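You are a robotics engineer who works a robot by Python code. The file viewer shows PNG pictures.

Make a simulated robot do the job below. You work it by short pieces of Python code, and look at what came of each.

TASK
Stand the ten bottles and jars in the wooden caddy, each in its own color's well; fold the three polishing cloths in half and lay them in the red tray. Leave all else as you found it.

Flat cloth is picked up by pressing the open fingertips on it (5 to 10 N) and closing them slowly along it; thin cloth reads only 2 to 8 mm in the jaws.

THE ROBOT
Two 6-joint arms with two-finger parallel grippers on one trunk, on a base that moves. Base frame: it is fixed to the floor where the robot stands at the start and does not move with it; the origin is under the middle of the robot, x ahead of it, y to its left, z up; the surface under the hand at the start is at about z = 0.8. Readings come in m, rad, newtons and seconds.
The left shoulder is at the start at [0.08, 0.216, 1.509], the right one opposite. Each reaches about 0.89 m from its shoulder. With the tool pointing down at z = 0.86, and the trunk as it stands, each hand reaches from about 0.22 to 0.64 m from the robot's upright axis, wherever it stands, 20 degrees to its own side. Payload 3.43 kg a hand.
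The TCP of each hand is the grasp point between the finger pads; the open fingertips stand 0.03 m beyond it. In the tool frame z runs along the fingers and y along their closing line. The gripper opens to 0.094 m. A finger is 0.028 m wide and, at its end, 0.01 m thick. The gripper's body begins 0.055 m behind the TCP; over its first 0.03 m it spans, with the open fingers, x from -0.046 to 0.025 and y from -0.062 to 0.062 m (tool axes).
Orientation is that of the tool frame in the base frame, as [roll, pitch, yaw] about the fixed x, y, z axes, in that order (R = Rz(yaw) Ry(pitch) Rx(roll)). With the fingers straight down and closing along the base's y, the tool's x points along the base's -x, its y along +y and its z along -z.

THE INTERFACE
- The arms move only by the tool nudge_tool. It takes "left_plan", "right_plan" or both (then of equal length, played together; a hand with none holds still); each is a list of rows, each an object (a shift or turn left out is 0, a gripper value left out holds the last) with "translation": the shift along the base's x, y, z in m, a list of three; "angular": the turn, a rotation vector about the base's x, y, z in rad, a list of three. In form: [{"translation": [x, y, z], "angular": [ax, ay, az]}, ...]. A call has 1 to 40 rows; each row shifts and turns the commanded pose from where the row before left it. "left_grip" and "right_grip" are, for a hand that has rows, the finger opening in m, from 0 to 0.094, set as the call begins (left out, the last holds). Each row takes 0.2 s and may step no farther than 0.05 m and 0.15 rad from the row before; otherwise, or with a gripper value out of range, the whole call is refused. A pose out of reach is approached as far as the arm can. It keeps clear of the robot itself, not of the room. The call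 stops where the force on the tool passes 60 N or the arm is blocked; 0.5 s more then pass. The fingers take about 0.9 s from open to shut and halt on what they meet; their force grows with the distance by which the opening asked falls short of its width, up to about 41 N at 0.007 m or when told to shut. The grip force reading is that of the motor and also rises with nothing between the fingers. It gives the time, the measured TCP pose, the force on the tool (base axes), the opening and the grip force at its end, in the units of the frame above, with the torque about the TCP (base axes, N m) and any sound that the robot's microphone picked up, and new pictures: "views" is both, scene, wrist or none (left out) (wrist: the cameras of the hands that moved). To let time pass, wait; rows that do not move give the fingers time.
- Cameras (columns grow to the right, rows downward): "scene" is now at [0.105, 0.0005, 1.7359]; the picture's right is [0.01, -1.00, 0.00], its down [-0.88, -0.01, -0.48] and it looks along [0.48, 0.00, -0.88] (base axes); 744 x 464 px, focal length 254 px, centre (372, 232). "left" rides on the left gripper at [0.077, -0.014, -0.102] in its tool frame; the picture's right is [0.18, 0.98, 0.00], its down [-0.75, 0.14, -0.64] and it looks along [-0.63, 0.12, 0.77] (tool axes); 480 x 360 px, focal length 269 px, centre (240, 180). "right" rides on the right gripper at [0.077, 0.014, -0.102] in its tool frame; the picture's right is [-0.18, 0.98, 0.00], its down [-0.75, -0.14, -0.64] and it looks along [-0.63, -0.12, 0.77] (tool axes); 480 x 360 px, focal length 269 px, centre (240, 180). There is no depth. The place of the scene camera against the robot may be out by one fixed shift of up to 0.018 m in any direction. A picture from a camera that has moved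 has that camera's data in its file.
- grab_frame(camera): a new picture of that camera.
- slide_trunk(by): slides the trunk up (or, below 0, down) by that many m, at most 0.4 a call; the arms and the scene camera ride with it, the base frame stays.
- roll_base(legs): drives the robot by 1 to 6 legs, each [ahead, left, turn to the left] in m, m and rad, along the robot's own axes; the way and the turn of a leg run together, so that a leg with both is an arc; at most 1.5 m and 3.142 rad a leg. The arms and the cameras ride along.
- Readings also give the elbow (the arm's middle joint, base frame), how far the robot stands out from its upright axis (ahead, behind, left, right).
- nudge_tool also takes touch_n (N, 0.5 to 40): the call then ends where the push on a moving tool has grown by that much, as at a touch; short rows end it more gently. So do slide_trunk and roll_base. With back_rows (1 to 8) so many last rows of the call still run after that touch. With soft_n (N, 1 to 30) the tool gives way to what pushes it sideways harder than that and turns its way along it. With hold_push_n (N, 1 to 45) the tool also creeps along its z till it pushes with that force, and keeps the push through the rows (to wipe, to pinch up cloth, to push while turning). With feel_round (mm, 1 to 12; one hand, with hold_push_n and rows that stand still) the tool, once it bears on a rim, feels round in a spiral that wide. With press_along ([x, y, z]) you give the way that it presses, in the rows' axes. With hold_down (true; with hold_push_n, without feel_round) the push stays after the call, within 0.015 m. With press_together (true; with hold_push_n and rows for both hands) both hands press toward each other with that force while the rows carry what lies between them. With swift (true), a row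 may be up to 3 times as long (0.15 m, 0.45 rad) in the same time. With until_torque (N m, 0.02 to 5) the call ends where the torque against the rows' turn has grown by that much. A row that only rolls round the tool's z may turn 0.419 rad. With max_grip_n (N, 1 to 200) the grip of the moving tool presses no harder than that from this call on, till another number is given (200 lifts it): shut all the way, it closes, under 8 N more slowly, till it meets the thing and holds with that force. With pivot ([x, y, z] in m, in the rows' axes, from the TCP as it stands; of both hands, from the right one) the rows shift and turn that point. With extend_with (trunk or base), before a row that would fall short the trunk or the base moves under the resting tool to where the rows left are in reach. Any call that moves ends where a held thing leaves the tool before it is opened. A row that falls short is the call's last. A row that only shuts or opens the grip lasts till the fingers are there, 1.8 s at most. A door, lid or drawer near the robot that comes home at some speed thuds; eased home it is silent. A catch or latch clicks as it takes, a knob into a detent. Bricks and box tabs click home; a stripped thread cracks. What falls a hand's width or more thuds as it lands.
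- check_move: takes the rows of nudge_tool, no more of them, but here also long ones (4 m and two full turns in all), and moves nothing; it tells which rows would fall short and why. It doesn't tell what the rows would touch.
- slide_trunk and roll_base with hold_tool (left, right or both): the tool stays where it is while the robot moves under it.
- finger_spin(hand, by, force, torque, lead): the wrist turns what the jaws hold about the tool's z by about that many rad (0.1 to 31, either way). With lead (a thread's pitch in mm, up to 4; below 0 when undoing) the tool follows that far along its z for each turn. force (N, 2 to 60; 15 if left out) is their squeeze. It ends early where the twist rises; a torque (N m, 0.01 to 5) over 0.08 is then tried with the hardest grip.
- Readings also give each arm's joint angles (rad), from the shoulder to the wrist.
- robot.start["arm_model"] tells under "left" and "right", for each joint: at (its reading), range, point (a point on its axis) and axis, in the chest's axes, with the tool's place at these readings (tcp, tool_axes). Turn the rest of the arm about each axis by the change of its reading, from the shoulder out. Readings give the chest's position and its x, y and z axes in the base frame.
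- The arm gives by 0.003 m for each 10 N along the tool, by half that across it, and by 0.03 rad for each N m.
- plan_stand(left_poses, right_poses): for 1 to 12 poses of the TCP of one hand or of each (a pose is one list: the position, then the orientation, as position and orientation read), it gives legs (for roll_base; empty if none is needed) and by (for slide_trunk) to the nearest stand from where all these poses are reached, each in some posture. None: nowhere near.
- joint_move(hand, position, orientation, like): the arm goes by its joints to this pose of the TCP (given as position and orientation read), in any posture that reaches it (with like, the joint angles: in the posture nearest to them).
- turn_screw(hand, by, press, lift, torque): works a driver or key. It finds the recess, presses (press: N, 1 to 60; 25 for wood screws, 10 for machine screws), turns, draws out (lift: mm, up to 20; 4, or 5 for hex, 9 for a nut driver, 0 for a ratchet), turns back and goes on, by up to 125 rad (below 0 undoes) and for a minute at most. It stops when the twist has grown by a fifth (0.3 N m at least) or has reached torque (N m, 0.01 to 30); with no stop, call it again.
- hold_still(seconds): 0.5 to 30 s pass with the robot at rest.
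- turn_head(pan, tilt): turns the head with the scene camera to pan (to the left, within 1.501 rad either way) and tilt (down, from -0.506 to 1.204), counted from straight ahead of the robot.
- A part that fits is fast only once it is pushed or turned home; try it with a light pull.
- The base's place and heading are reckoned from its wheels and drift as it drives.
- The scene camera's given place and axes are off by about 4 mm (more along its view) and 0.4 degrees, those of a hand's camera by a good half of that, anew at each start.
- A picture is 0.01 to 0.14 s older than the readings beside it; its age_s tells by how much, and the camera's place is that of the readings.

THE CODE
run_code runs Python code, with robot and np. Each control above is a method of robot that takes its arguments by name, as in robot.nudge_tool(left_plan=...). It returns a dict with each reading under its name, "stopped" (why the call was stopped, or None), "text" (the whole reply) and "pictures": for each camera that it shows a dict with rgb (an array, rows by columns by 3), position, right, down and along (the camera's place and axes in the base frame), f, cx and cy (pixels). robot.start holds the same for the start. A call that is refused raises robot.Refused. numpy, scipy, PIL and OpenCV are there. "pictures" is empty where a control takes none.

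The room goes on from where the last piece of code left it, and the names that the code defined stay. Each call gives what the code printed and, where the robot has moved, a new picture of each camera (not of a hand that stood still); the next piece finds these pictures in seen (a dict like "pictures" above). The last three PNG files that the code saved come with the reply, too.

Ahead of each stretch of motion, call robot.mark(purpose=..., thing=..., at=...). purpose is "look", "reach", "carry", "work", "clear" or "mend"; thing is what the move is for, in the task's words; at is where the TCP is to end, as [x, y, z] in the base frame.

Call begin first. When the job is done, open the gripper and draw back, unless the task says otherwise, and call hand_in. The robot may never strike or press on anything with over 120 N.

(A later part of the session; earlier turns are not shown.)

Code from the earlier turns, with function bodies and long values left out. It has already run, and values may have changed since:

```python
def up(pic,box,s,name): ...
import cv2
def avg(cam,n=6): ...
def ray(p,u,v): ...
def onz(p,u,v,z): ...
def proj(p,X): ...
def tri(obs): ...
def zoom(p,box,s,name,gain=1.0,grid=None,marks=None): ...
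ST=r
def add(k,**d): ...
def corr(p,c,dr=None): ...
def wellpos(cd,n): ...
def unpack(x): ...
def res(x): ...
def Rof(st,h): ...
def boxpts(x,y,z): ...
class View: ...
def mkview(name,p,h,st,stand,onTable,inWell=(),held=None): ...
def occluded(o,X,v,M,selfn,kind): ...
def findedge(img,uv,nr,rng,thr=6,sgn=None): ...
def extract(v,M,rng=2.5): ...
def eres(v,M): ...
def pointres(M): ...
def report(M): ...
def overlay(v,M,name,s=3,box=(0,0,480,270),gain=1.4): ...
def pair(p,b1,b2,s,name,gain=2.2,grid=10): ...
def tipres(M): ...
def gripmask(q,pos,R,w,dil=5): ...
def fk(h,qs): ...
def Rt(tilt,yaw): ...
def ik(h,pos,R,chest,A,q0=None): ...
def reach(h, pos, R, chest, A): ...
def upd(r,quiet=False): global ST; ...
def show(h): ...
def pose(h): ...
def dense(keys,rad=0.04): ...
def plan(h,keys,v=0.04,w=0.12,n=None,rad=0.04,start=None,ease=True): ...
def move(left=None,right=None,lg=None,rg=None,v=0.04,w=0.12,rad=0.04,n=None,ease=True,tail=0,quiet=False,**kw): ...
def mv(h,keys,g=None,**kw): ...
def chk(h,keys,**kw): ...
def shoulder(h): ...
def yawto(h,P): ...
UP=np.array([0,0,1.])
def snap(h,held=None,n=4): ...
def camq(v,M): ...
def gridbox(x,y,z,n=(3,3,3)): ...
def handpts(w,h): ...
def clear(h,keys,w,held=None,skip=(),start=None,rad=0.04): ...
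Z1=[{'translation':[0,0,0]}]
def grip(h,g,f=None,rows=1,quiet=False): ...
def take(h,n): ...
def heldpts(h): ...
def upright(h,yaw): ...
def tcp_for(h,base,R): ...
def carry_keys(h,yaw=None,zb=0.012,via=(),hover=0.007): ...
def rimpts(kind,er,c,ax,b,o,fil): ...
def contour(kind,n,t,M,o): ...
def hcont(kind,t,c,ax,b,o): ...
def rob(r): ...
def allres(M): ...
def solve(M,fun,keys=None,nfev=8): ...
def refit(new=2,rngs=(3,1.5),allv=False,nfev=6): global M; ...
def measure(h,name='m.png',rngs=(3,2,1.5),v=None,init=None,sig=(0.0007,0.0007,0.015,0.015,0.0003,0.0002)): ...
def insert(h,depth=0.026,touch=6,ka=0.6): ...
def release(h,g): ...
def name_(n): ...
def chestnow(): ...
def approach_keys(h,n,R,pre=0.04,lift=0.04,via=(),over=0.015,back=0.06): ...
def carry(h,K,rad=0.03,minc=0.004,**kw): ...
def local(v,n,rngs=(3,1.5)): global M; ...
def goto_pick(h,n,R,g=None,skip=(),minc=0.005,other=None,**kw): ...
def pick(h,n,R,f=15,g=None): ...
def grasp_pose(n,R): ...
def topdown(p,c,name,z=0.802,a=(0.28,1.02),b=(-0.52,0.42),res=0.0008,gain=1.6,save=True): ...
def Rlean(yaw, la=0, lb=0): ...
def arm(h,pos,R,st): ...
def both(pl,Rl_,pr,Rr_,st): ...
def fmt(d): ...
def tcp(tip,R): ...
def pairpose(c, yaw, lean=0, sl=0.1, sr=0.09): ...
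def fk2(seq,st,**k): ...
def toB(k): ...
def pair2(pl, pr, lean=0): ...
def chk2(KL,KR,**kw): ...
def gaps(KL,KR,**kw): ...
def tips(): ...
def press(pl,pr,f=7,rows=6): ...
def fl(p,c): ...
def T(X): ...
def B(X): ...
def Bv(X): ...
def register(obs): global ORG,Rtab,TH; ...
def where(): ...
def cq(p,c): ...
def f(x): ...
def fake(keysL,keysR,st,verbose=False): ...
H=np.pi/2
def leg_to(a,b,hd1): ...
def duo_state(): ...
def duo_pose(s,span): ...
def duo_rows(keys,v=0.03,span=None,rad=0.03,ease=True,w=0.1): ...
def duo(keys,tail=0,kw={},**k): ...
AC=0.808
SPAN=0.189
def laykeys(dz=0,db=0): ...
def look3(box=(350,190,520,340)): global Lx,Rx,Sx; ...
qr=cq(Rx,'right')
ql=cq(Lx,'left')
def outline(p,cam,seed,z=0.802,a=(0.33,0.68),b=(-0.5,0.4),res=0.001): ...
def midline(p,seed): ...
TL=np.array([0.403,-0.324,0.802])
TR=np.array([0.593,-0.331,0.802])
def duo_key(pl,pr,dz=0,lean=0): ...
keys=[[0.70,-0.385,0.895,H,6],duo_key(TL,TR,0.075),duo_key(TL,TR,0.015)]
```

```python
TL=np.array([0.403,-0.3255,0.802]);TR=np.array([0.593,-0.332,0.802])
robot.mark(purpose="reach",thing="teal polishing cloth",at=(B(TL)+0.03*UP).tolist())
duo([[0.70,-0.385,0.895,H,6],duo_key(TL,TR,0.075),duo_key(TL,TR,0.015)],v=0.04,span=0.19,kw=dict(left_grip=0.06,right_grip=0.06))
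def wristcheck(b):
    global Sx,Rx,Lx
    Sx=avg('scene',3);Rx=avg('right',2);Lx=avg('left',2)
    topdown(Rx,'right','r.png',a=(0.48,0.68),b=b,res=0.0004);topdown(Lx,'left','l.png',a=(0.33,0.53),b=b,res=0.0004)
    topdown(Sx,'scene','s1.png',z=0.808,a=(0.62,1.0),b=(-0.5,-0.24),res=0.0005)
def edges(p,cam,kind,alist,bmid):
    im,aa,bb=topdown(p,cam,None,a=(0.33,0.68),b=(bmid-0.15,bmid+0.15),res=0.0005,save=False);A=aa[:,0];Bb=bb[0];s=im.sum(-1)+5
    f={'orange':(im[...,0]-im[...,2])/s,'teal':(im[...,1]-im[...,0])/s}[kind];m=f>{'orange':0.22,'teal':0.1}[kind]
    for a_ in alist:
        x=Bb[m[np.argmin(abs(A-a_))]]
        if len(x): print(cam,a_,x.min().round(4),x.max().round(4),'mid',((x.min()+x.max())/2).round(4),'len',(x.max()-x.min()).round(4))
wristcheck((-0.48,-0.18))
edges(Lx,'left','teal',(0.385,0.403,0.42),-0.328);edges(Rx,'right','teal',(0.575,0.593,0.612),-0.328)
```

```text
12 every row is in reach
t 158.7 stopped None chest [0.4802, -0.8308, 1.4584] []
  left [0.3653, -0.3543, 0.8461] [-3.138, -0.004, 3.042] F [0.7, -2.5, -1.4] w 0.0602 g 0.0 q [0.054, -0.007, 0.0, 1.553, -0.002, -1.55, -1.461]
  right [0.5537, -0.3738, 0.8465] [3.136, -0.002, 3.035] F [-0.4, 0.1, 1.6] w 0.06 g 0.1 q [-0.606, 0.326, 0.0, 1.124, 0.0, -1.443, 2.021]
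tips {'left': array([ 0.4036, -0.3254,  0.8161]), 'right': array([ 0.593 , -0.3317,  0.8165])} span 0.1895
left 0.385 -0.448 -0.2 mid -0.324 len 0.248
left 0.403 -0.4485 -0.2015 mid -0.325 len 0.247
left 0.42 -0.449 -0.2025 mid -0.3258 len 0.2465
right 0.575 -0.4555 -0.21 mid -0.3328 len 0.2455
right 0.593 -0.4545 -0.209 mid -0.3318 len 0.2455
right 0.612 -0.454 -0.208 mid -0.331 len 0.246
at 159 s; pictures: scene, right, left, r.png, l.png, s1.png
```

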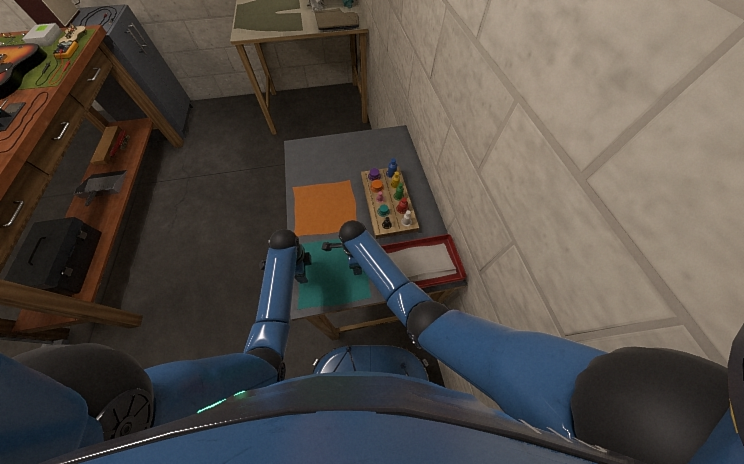

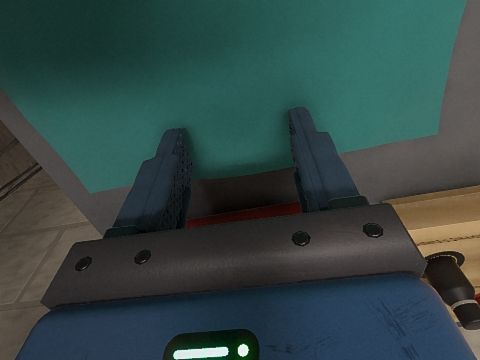

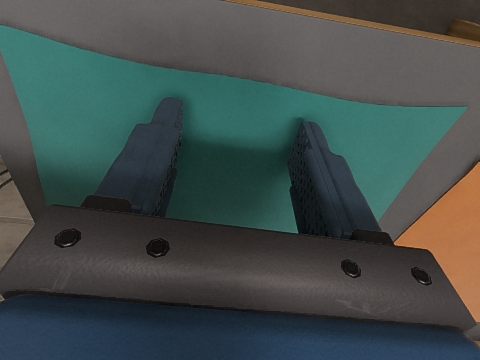

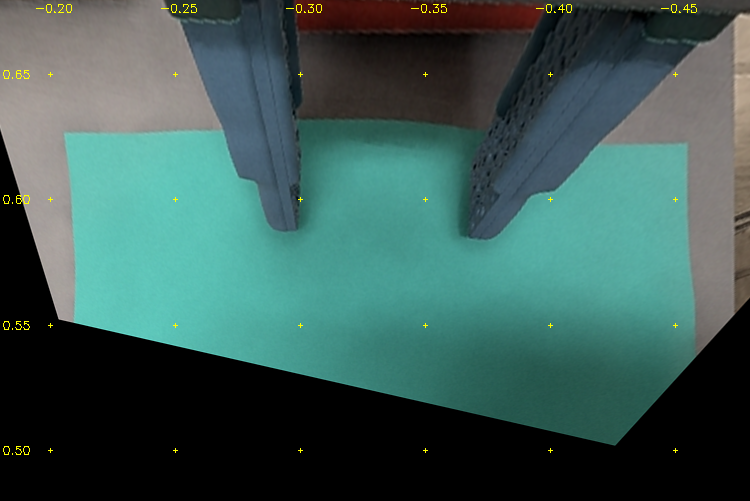

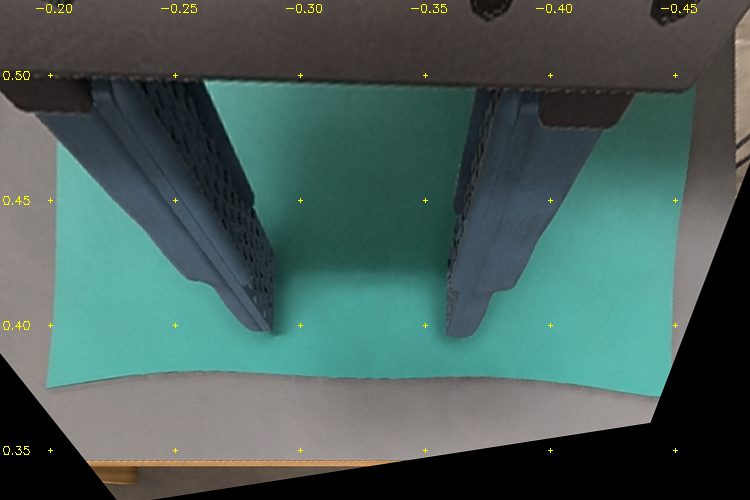

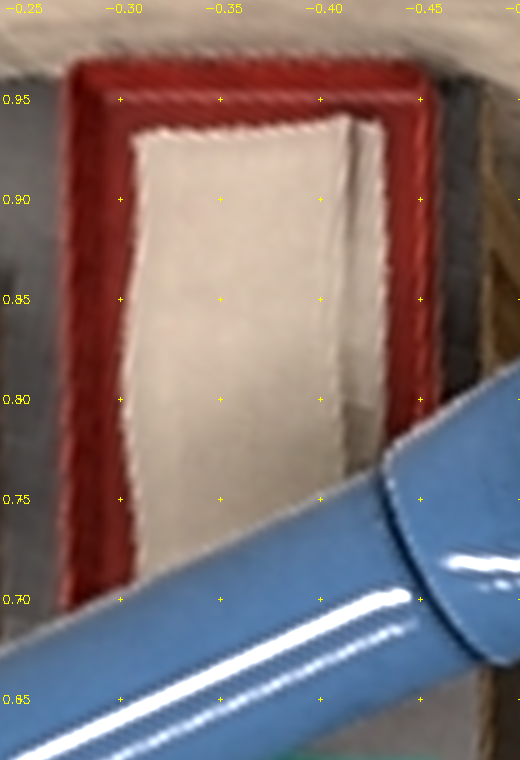

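```python
def press(pl,pr,f=7,rows=6):
    t=tips();a={}
    for h,p in(('left',pl),('right',pr)):
        d=Bv(np.r_[p[:2]-t[h][:2],0]);d[2]=-max(0,t[h][2]-0.810)
        a[h+'_plan']=[{'translation':d.tolist()}]+Z1*rows
    upd(robot.nudge_tool(**a,hold_push_n=f));show('left');show('right');tips()
def pinch():
    a={}
    for h in('left','right'):
        dz=-float(np.clip((7-ST[h+'_force'][2])*0.0003,0,0.001));a[h+'_plan']=[{'translation':[0,0,dz]}]+Z1*5
    upd(robot.nudge_tool(**a,left_grip=0,right_grip=0,hold_push_n=7,max_grip_n=22));show('left');show('right');tips()
TL=np.array([0.404,-0.325,0.802]);TR=np.array([0.5935,-0.3318,0.802])
robot.mark(purpose="work",thing="teal polishing cloth",at=(B(TL)+0.03*UP).tolist())
press(TL,TR)
assert min(ST['left_force'][2],ST['right_force'][2])>3.5
pinch()
wristcheck((-0.48,-0.18))
edges(Lx,'left','teal',(0.385,0.403,0.42),-0.328);edges(Rx,'right','teal',(0.575,0.593,0.612),-0.328)
```

```text
tips {'left': array([ 0.4036, -0.3254,  0.8161]), 'right': array([ 0.593 , -0.3317,  0.8165])} span 0.1895
t 160.6 stopped None chest [0.4804, -0.832, 1.4585] []
  left [0.3664, -0.3539, 0.8314] [-3.14, -0.005, 3.042] F [-1.4, -3.0, 7.2] w 0.0602 g 0.1 q [0.051, 0.003, 0.0, 1.494, -0.003, -1.501, -1.457]
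  right [0.5551, -0.3746, 0.8338] [3.135, -0.003, 3.035] F [-0.5, -0.3, 1.3] w 0.06 g 0.1 q [-0.604, 0.335, 0.0, 1.066, 0.0, -1.396, 2.018]
tips {'left': array([ 0.4046, -0.3249,  0.8014]), 'right': array([ 0.5944, -0.3324,  0.8038])} span 0.1899
Traceback (most recent call last):
  File "code69", line 16, in <module>
    assert min(ST['left_force'][2],ST['right_force'][2])>3.5
           ^^^^^^^^^^^^^^^^^^^^^^^^^^^^^^^^^^^^^^^^^^^^^^^^^
AssertionError
at 161 s; pictures: scene, right, left
```

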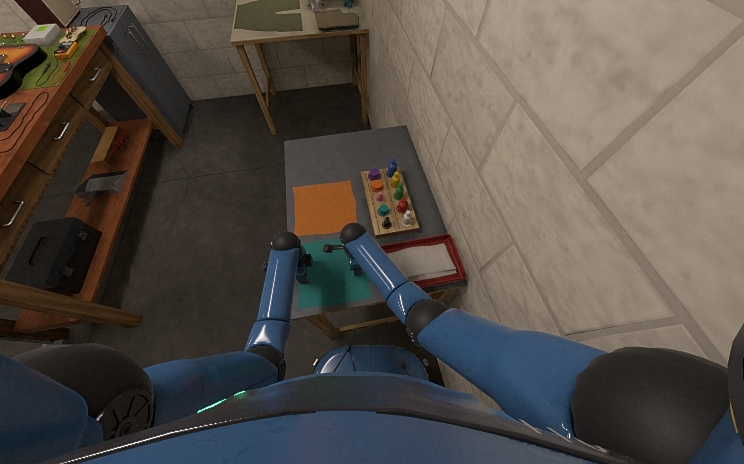

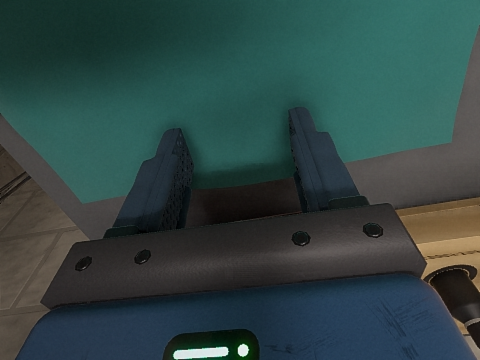

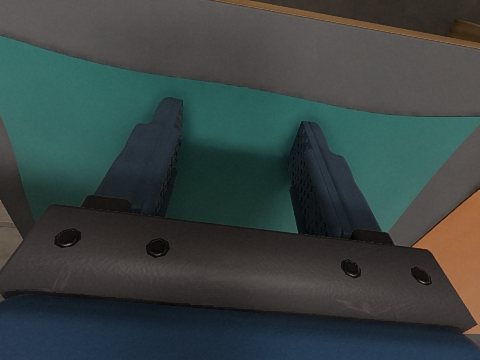

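```python
upd(robot.nudge_tool(left_plan=Z1*4,right_plan=[{'translation':[0,0,-0.002]}]+Z1*3,hold_push_n=7));show('left');show('right');tips()
assert min(ST['left_force'][2],ST['right_force'][2])>4.5
pinch()
wristcheck((-0.48,-0.18))
edges(Lx,'left','teal',(0.385,0.403,0.42),-0.328);edges(Rx,'right','teal',(0.575,0.593,0.612),-0.328)
```

```text
t 161.6 stopped None chest [0.4805, -0.8324, 1.4585] []
  left [0.3664, -0.3539, 0.8314] [-3.142, -0.005, 3.042] F [-1.4, -2.3, 6.9] w 0.0602 g 0.1 q [0.051, 0.005, 0.0, 1.492, -0.005, -1.499, -1.457]
  right [0.5551, -0.3744, 0.8311] [3.138, -0.002, 3.035] F [-0.2, -0.1, 6.2] w 0.06 g 0.3 q [-0.604, 0.342, 0.0, 1.045, 0.0, -1.386, 2.018]
tips {'left': array([ 0.4047, -0.3248,  0.8014]), 'right': array([ 0.5944, -0.3323,  0.8011])} span 0.1899
t 166.0 stopped None chest [0.4805, -0.8326, 1.4585] []
  left [0.3665, -0.3537, 0.8314] [-3.138, -0.005, 3.042] F [-0.8, -1.8, 9.6] w 0.0027 g 19.3 q [0.051, 0.007, 0.0, 1.489, -0.005, -1.503, -1.457]
  right [0.5542, -0.374, 0.8311] [3.136, 0.0, 3.037] F [0.8, -0.2, 5.3] w 0.0024 g 20.4 q [-0.606, 0.346, 0.0, 1.042, -0.002, -1.384, 2.018]
tips {'left': array([ 0.4047, -0.3248,  0.8014]), 'right': array([ 0.5935, -0.3319,  0.8011])} span 0.1889
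left 0.385 -0.4215 -0.2265 mid -0.324 len 0.195
left 0.403 -0.422 -0.228 mid -0.325 len 0.194
left 0.42 -0.423 -0.2285 mid -0.3258 len 0.1945
right 0.575 -0.4295 -0.2355 mid -0.3325 len 0.194
right 0.593 -0.428 -0.2345 mid -0.3313 len 0.1935
right 0.612 -0.4275 -0.2335 mid -0.3305 len 0.194
at 166 s; pictures: scene, right, left, r.png, l.png, s1.png
```

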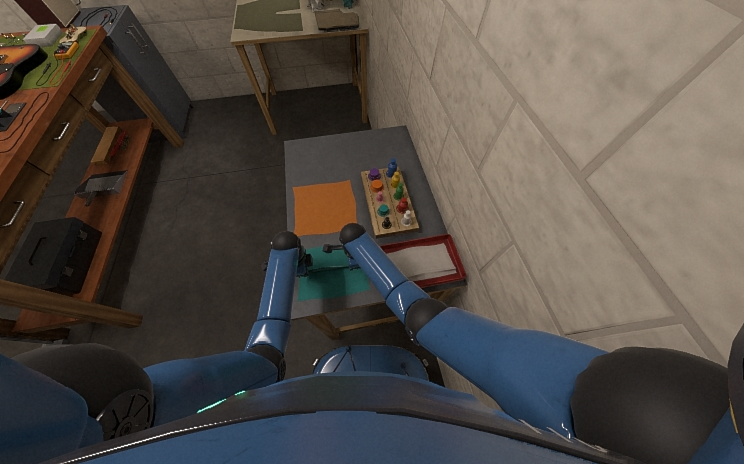

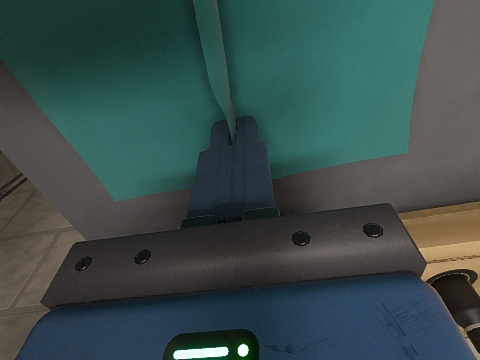

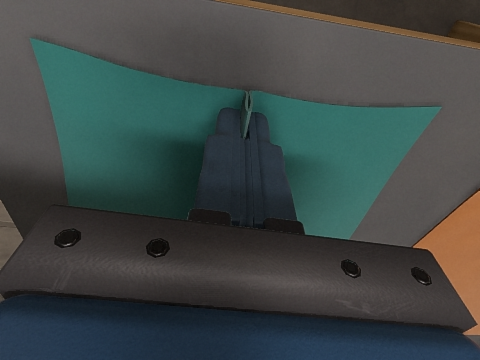

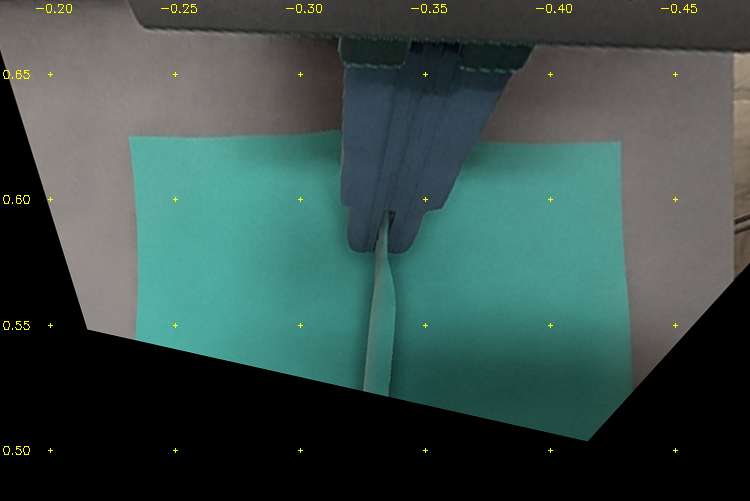

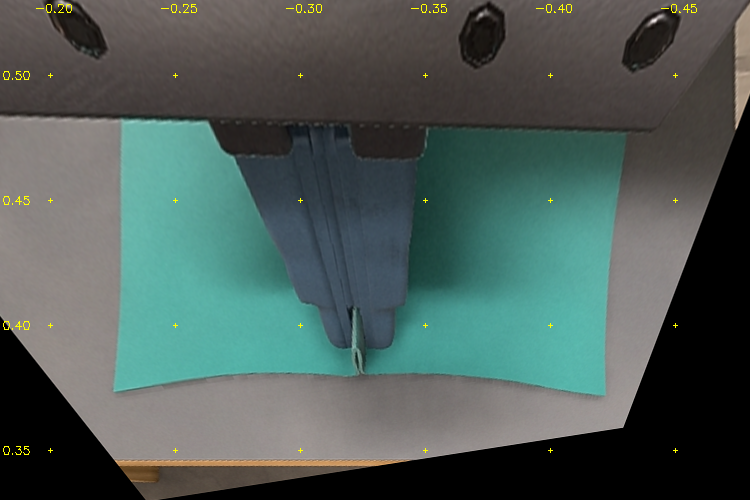

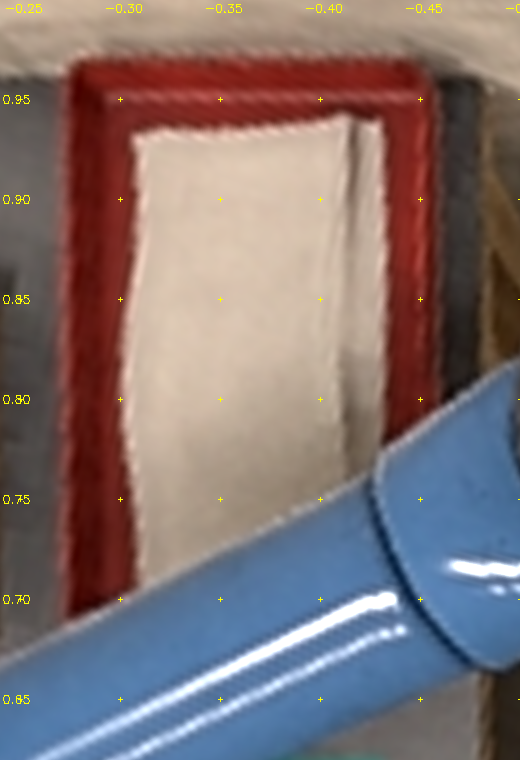

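```python
s0,sp=duo_state();print(s0,sp)
robot.mark(purpose="carry",thing="teal polishing cloth",at=B([0.7135,-0.42,0.858]).tolist())
duo([[s0[0],s0[1],0.956,s0[3],3],[AC,-0.308,0.956,H,4],[AC,-0.305,0.938,H,4]],v=0.03,span=SPAN,tail=1,rad=0.03)
look3((350,170,520,320))
```

```text
[ 0.4991 -0.3283  0.8013  1.5331  0.0563] 0.18894357477692353
18 every row is in reach
t 170.1 stopped None chest [0.4803, -0.8308, 1.4584] []
  left [0.6752, -0.3572, 0.9636] [3.07, -0.002, 3.073] F [1.3, 0.5, -0.8] w 0.0027 g 19.4 q [-0.6, 0.424, 0.0, 1.342, -0.052, -1.714, -0.784]
  right [0.8641, -0.3694, 0.965] [3.074, 0.0, 3.075] F [-1.3, -0.1, 0.4] w 0.0024 g 21.2 q [0.082, 0.284, 0.0, 1.555, 0.019, -1.773, 1.295]
tips {'left': array([ 0.713 , -0.3049,  0.9337]), 'right': array([ 0.9024, -0.3042,  0.9351])} span 0.1894
at 171 s; pictures: scene, right, left, s1.png, r.png, l.png
```

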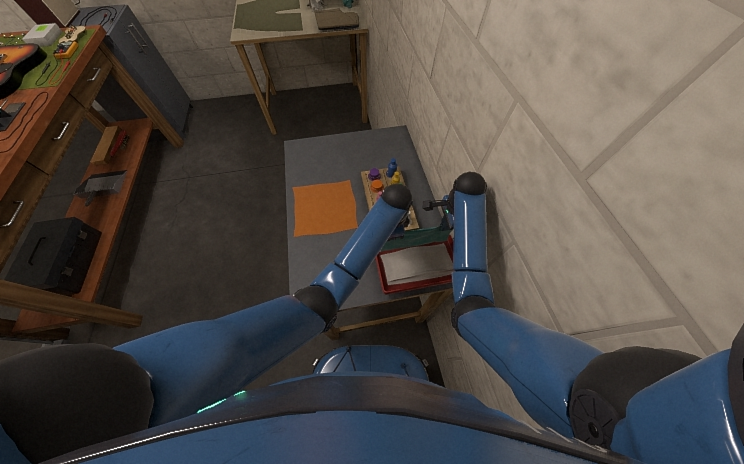

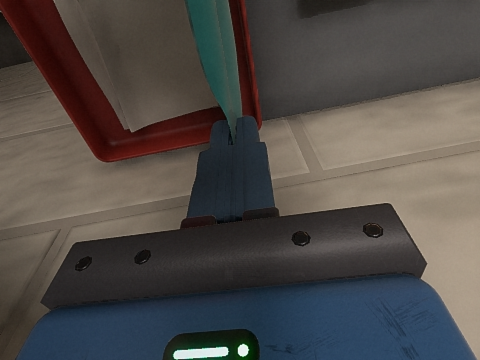

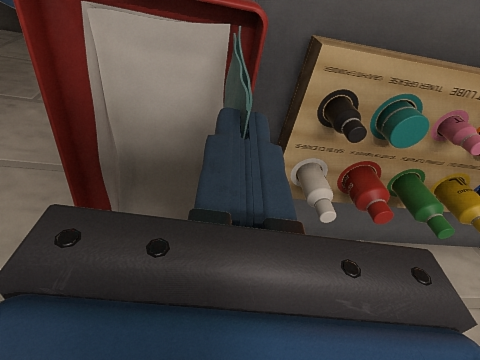

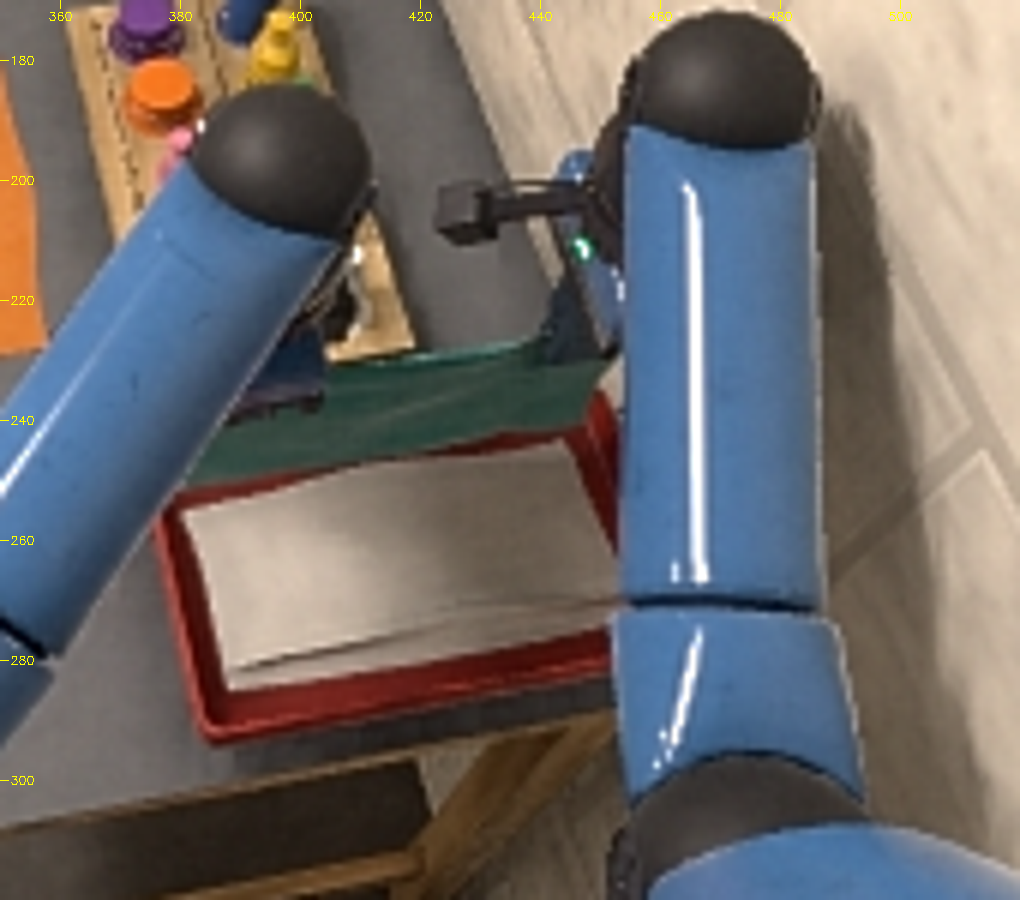

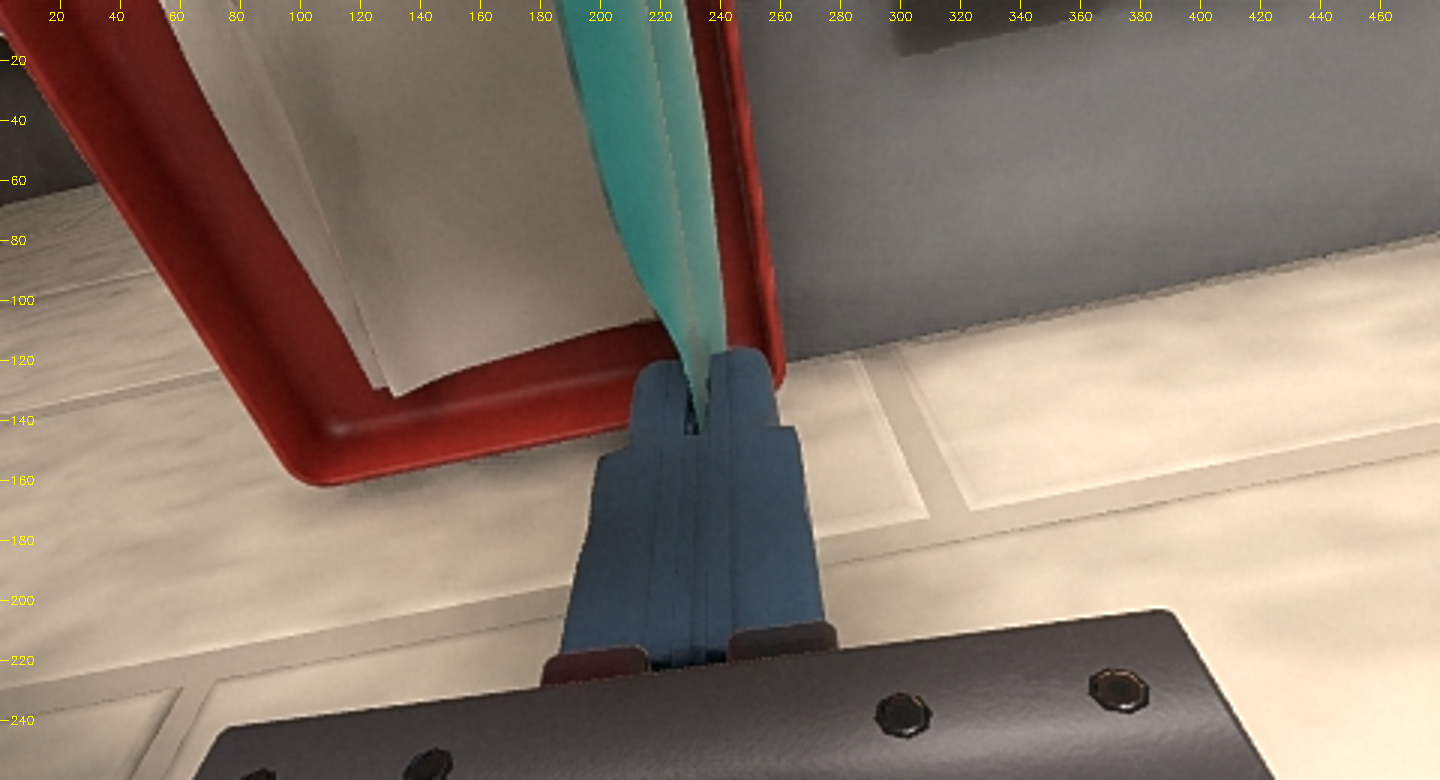

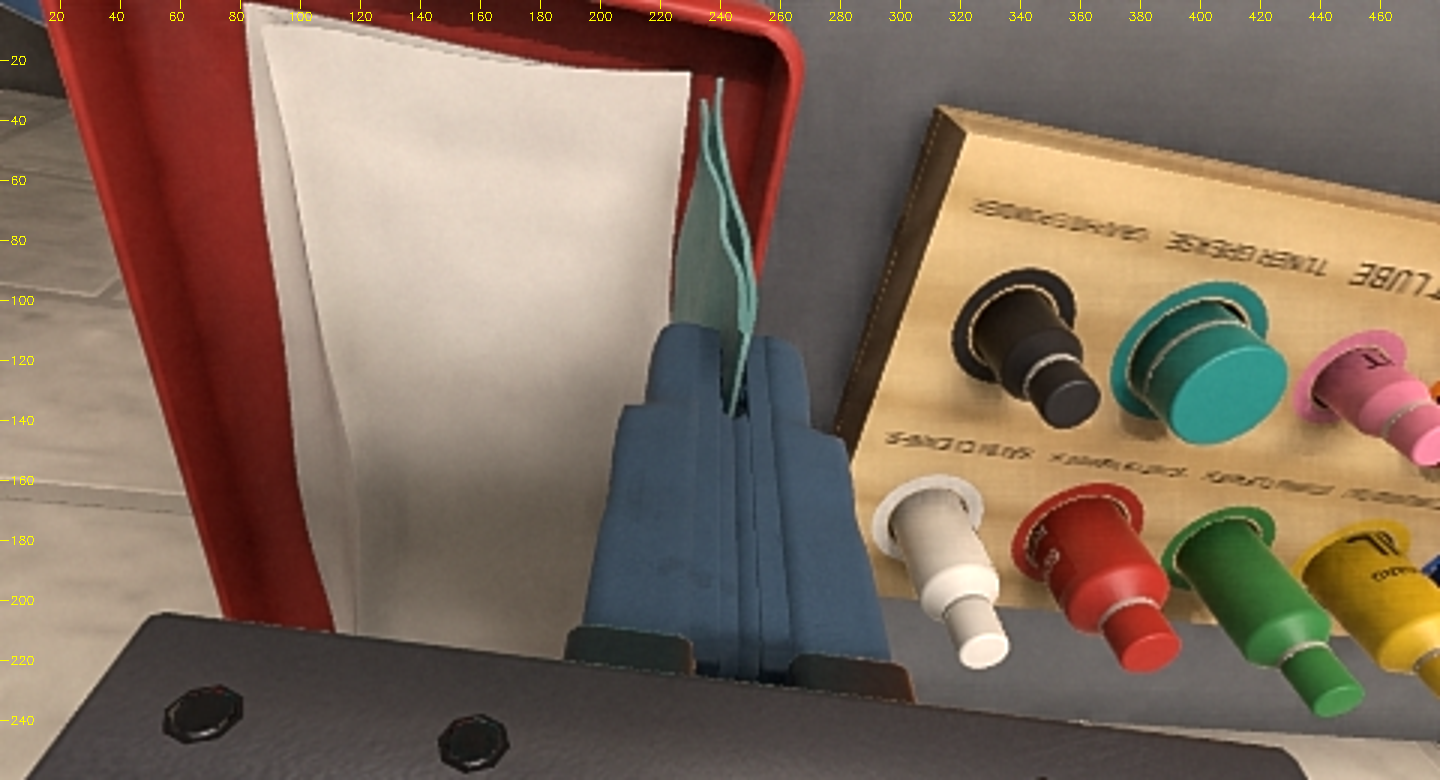

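```python
qr2=cq(Rx,'right');ql2=cq(Lx,'left')
for n,ob in dict(crestR=[(qr,230.5,148.5),(qr2,131.5,132)],crestL=[(ql,218,64.5),(ql2,87.3,8.5)],botL=[(ql,204,55.5),(ql2,82.5,1.5)],freeL=[(ql,344,65.7),(ql2,230,24)]).items():
    X,e=tri(ob);print(n,T(X),e)
lay2=[[AC,-0.307,0.918,H,4],[AC,-0.316,0.907,H,5],[AC,-0.335,0.897,H,8],[AC,-0.362,0.875,H,14],[AC,-0.390,0.849,H,21],[AC,-0.408,0.833,H,27]]
duo(lay2,v=0.015,span=SPAN,tail=1)
look3()
```

```text
crestR [ 0.9368 -0.4146  0.8225] [array([-0. , -0.3]), array([-0. ,  0.3])]
crestL [ 0.6903 -0.4161  0.8185] [array([-0.1,  0.3]), array([ 0. , -0.3])]
botL [ 0.6891 -0.4239  0.8049] [array([ 0. , -0.1]), array([-0. ,  0.1])]
freeL [ 0.6839 -0.3087  0.8087] [array([-0.1,  0.2]), array([ 0. , -0.2])]
13 every row is in reach
t 173.7 stopped None chest [0.4805, -0.8309, 1.4584] []
  left [0.6679, -0.4724, 0.8601] [2.672, 0.002, 3.075] F [-0.1, 0.8, -3.3] w 0.0027 g 18.9 q [-0.962, 0.112, 0.0, 1.388, -0.442, -1.323, -0.34]
  right [0.8565, -0.4854, 0.8601] [2.674, 0.0, 3.072] F [-0.1, 0.7, 0.2] w 0.0024 g 21.0 q [0.279, -0.222, 0.0, 1.74, 0.23, -1.107, 1.037]
tips {'left': array([ 0.7137, -0.4089,  0.8333]), 'right': array([ 0.9028, -0.409 ,  0.8333])} span 0.189
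at 174 s; pictures: scene, right, left, s1.png, r.png, l.png
```

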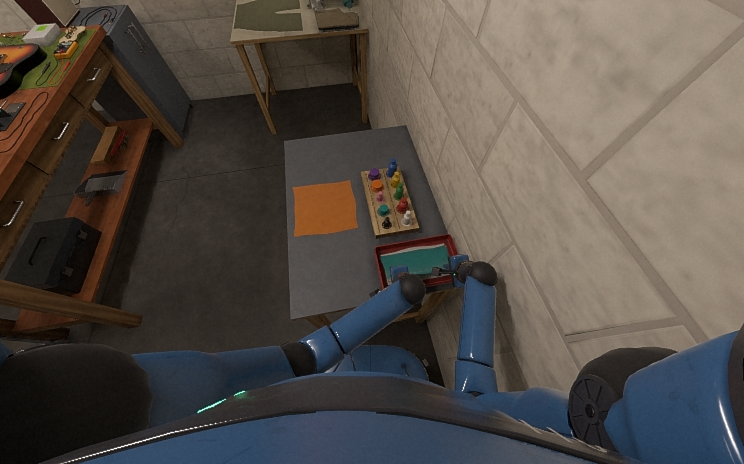

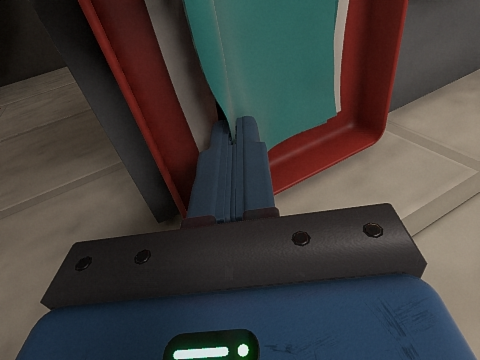

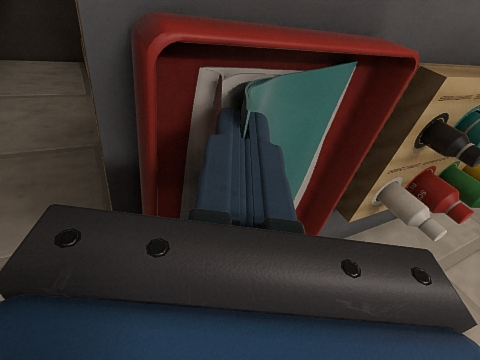

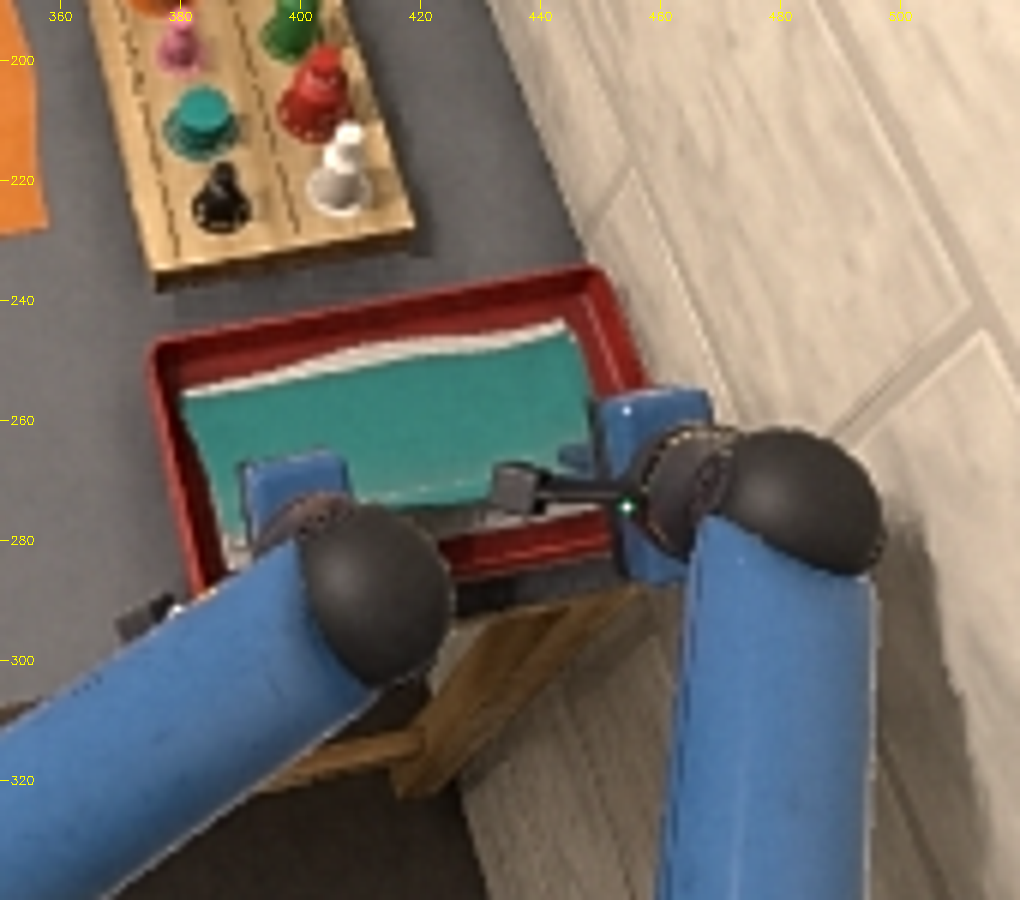

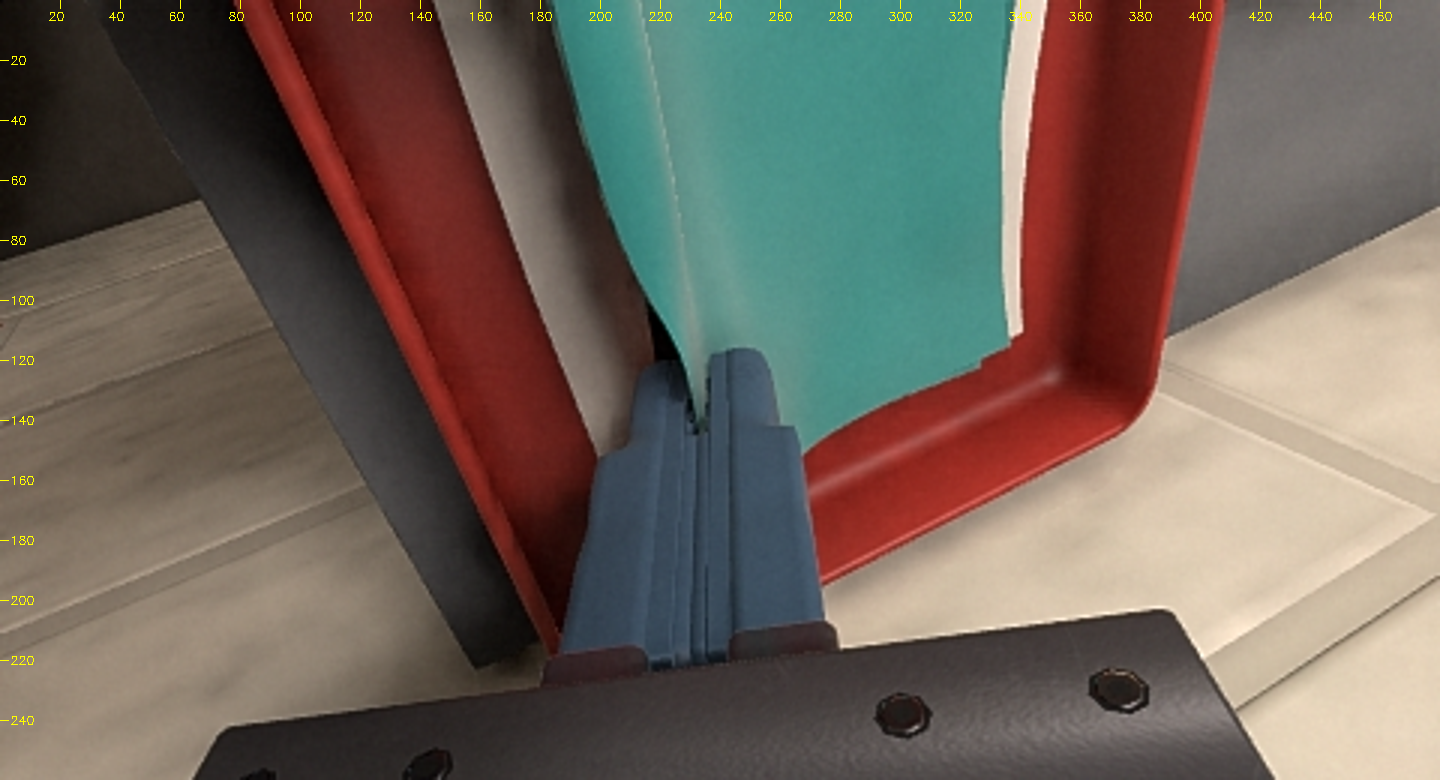

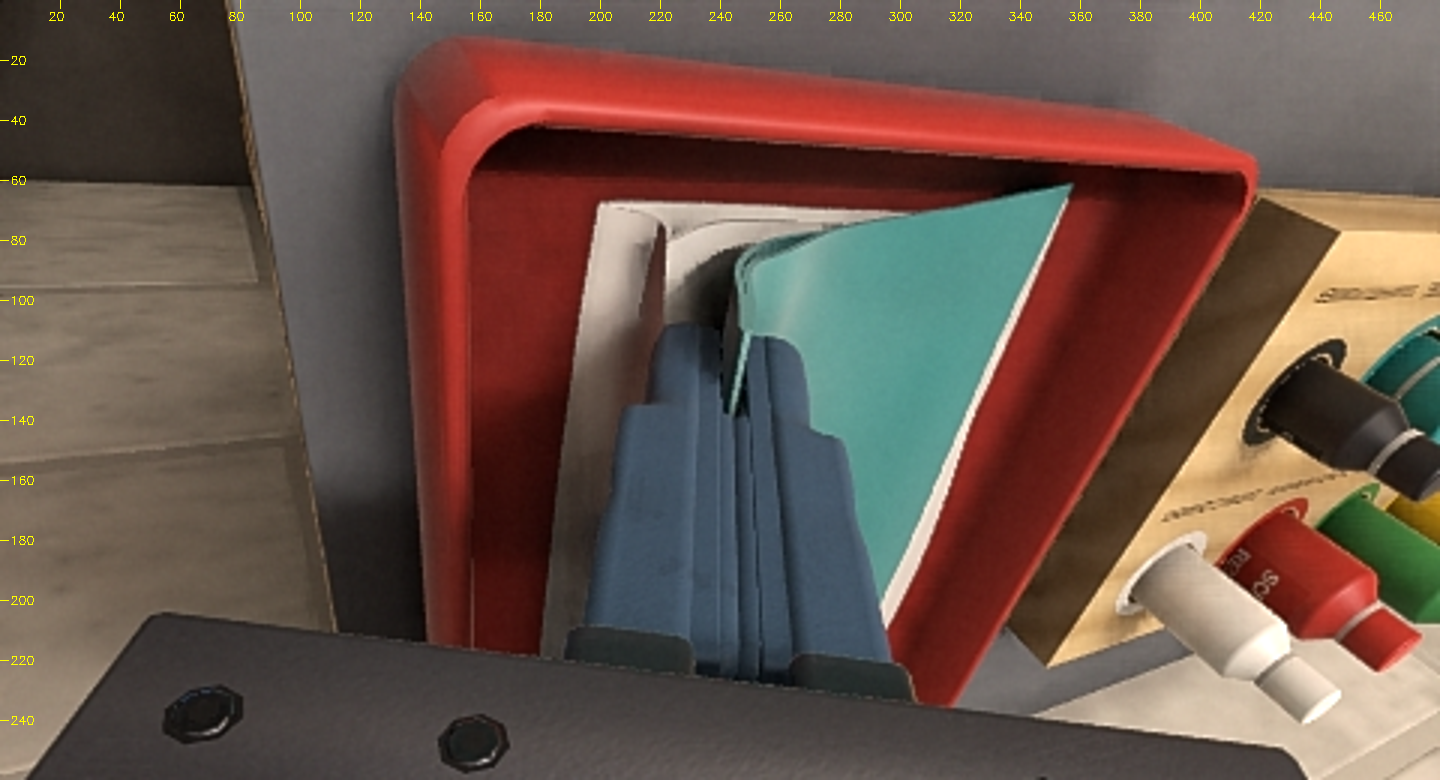

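```python
ret=[[AC,-0.427,0.848,H,24],[AC-0.005,-0.432,0.868,H,18],[AC-0.015,-0.415,0.895,H,10]]
t=robot.check_move(**duo_rows(ret,v=0.02,span=SPAN))['text'];print(t);assert t.startswith('every')
robot.mark(purpose="clear",thing="teal polishing cloth",at=B([0.70,-0.42,0.925]).tolist())
upd(robot.nudge_tool(left_plan=Z1,right_plan=Z1,left_grip=0.018,right_grip=0.018))
duo(ret,v=0.02,span=SPAN)
look3()
```

```text
every row is in reach
t 174.4 stopped None chest [0.4805, -0.831, 1.4584] []
7 every row is in reach
t 176.3 stopped None chest [0.4806, -0.8308, 1.4584] []
  left [0.6526, -0.4694, 0.9244] [2.965, -0.002, 3.074] F [0.5, 1.4, -2.9] w 0.0177 g 0.1 q [-0.813, 0.14, 0.0, 1.616, -0.152, -1.662, -0.583]
  right [0.841, -0.4815, 0.9247] [2.965, 0.004, 3.072] F [-0.1, -0.7, 0.3] w 0.0184 g 0.1 q [0.15, -0.098, 0.0, 1.887, 0.056, -1.621, 1.236]
tips {'left': array([ 0.6982, -0.4152,  0.8949]), 'right': array([ 0.8871, -0.4144,  0.8952])} span 0.189
at 176 s; pictures: scene, right, left, s1.png, r.png, l.png
```

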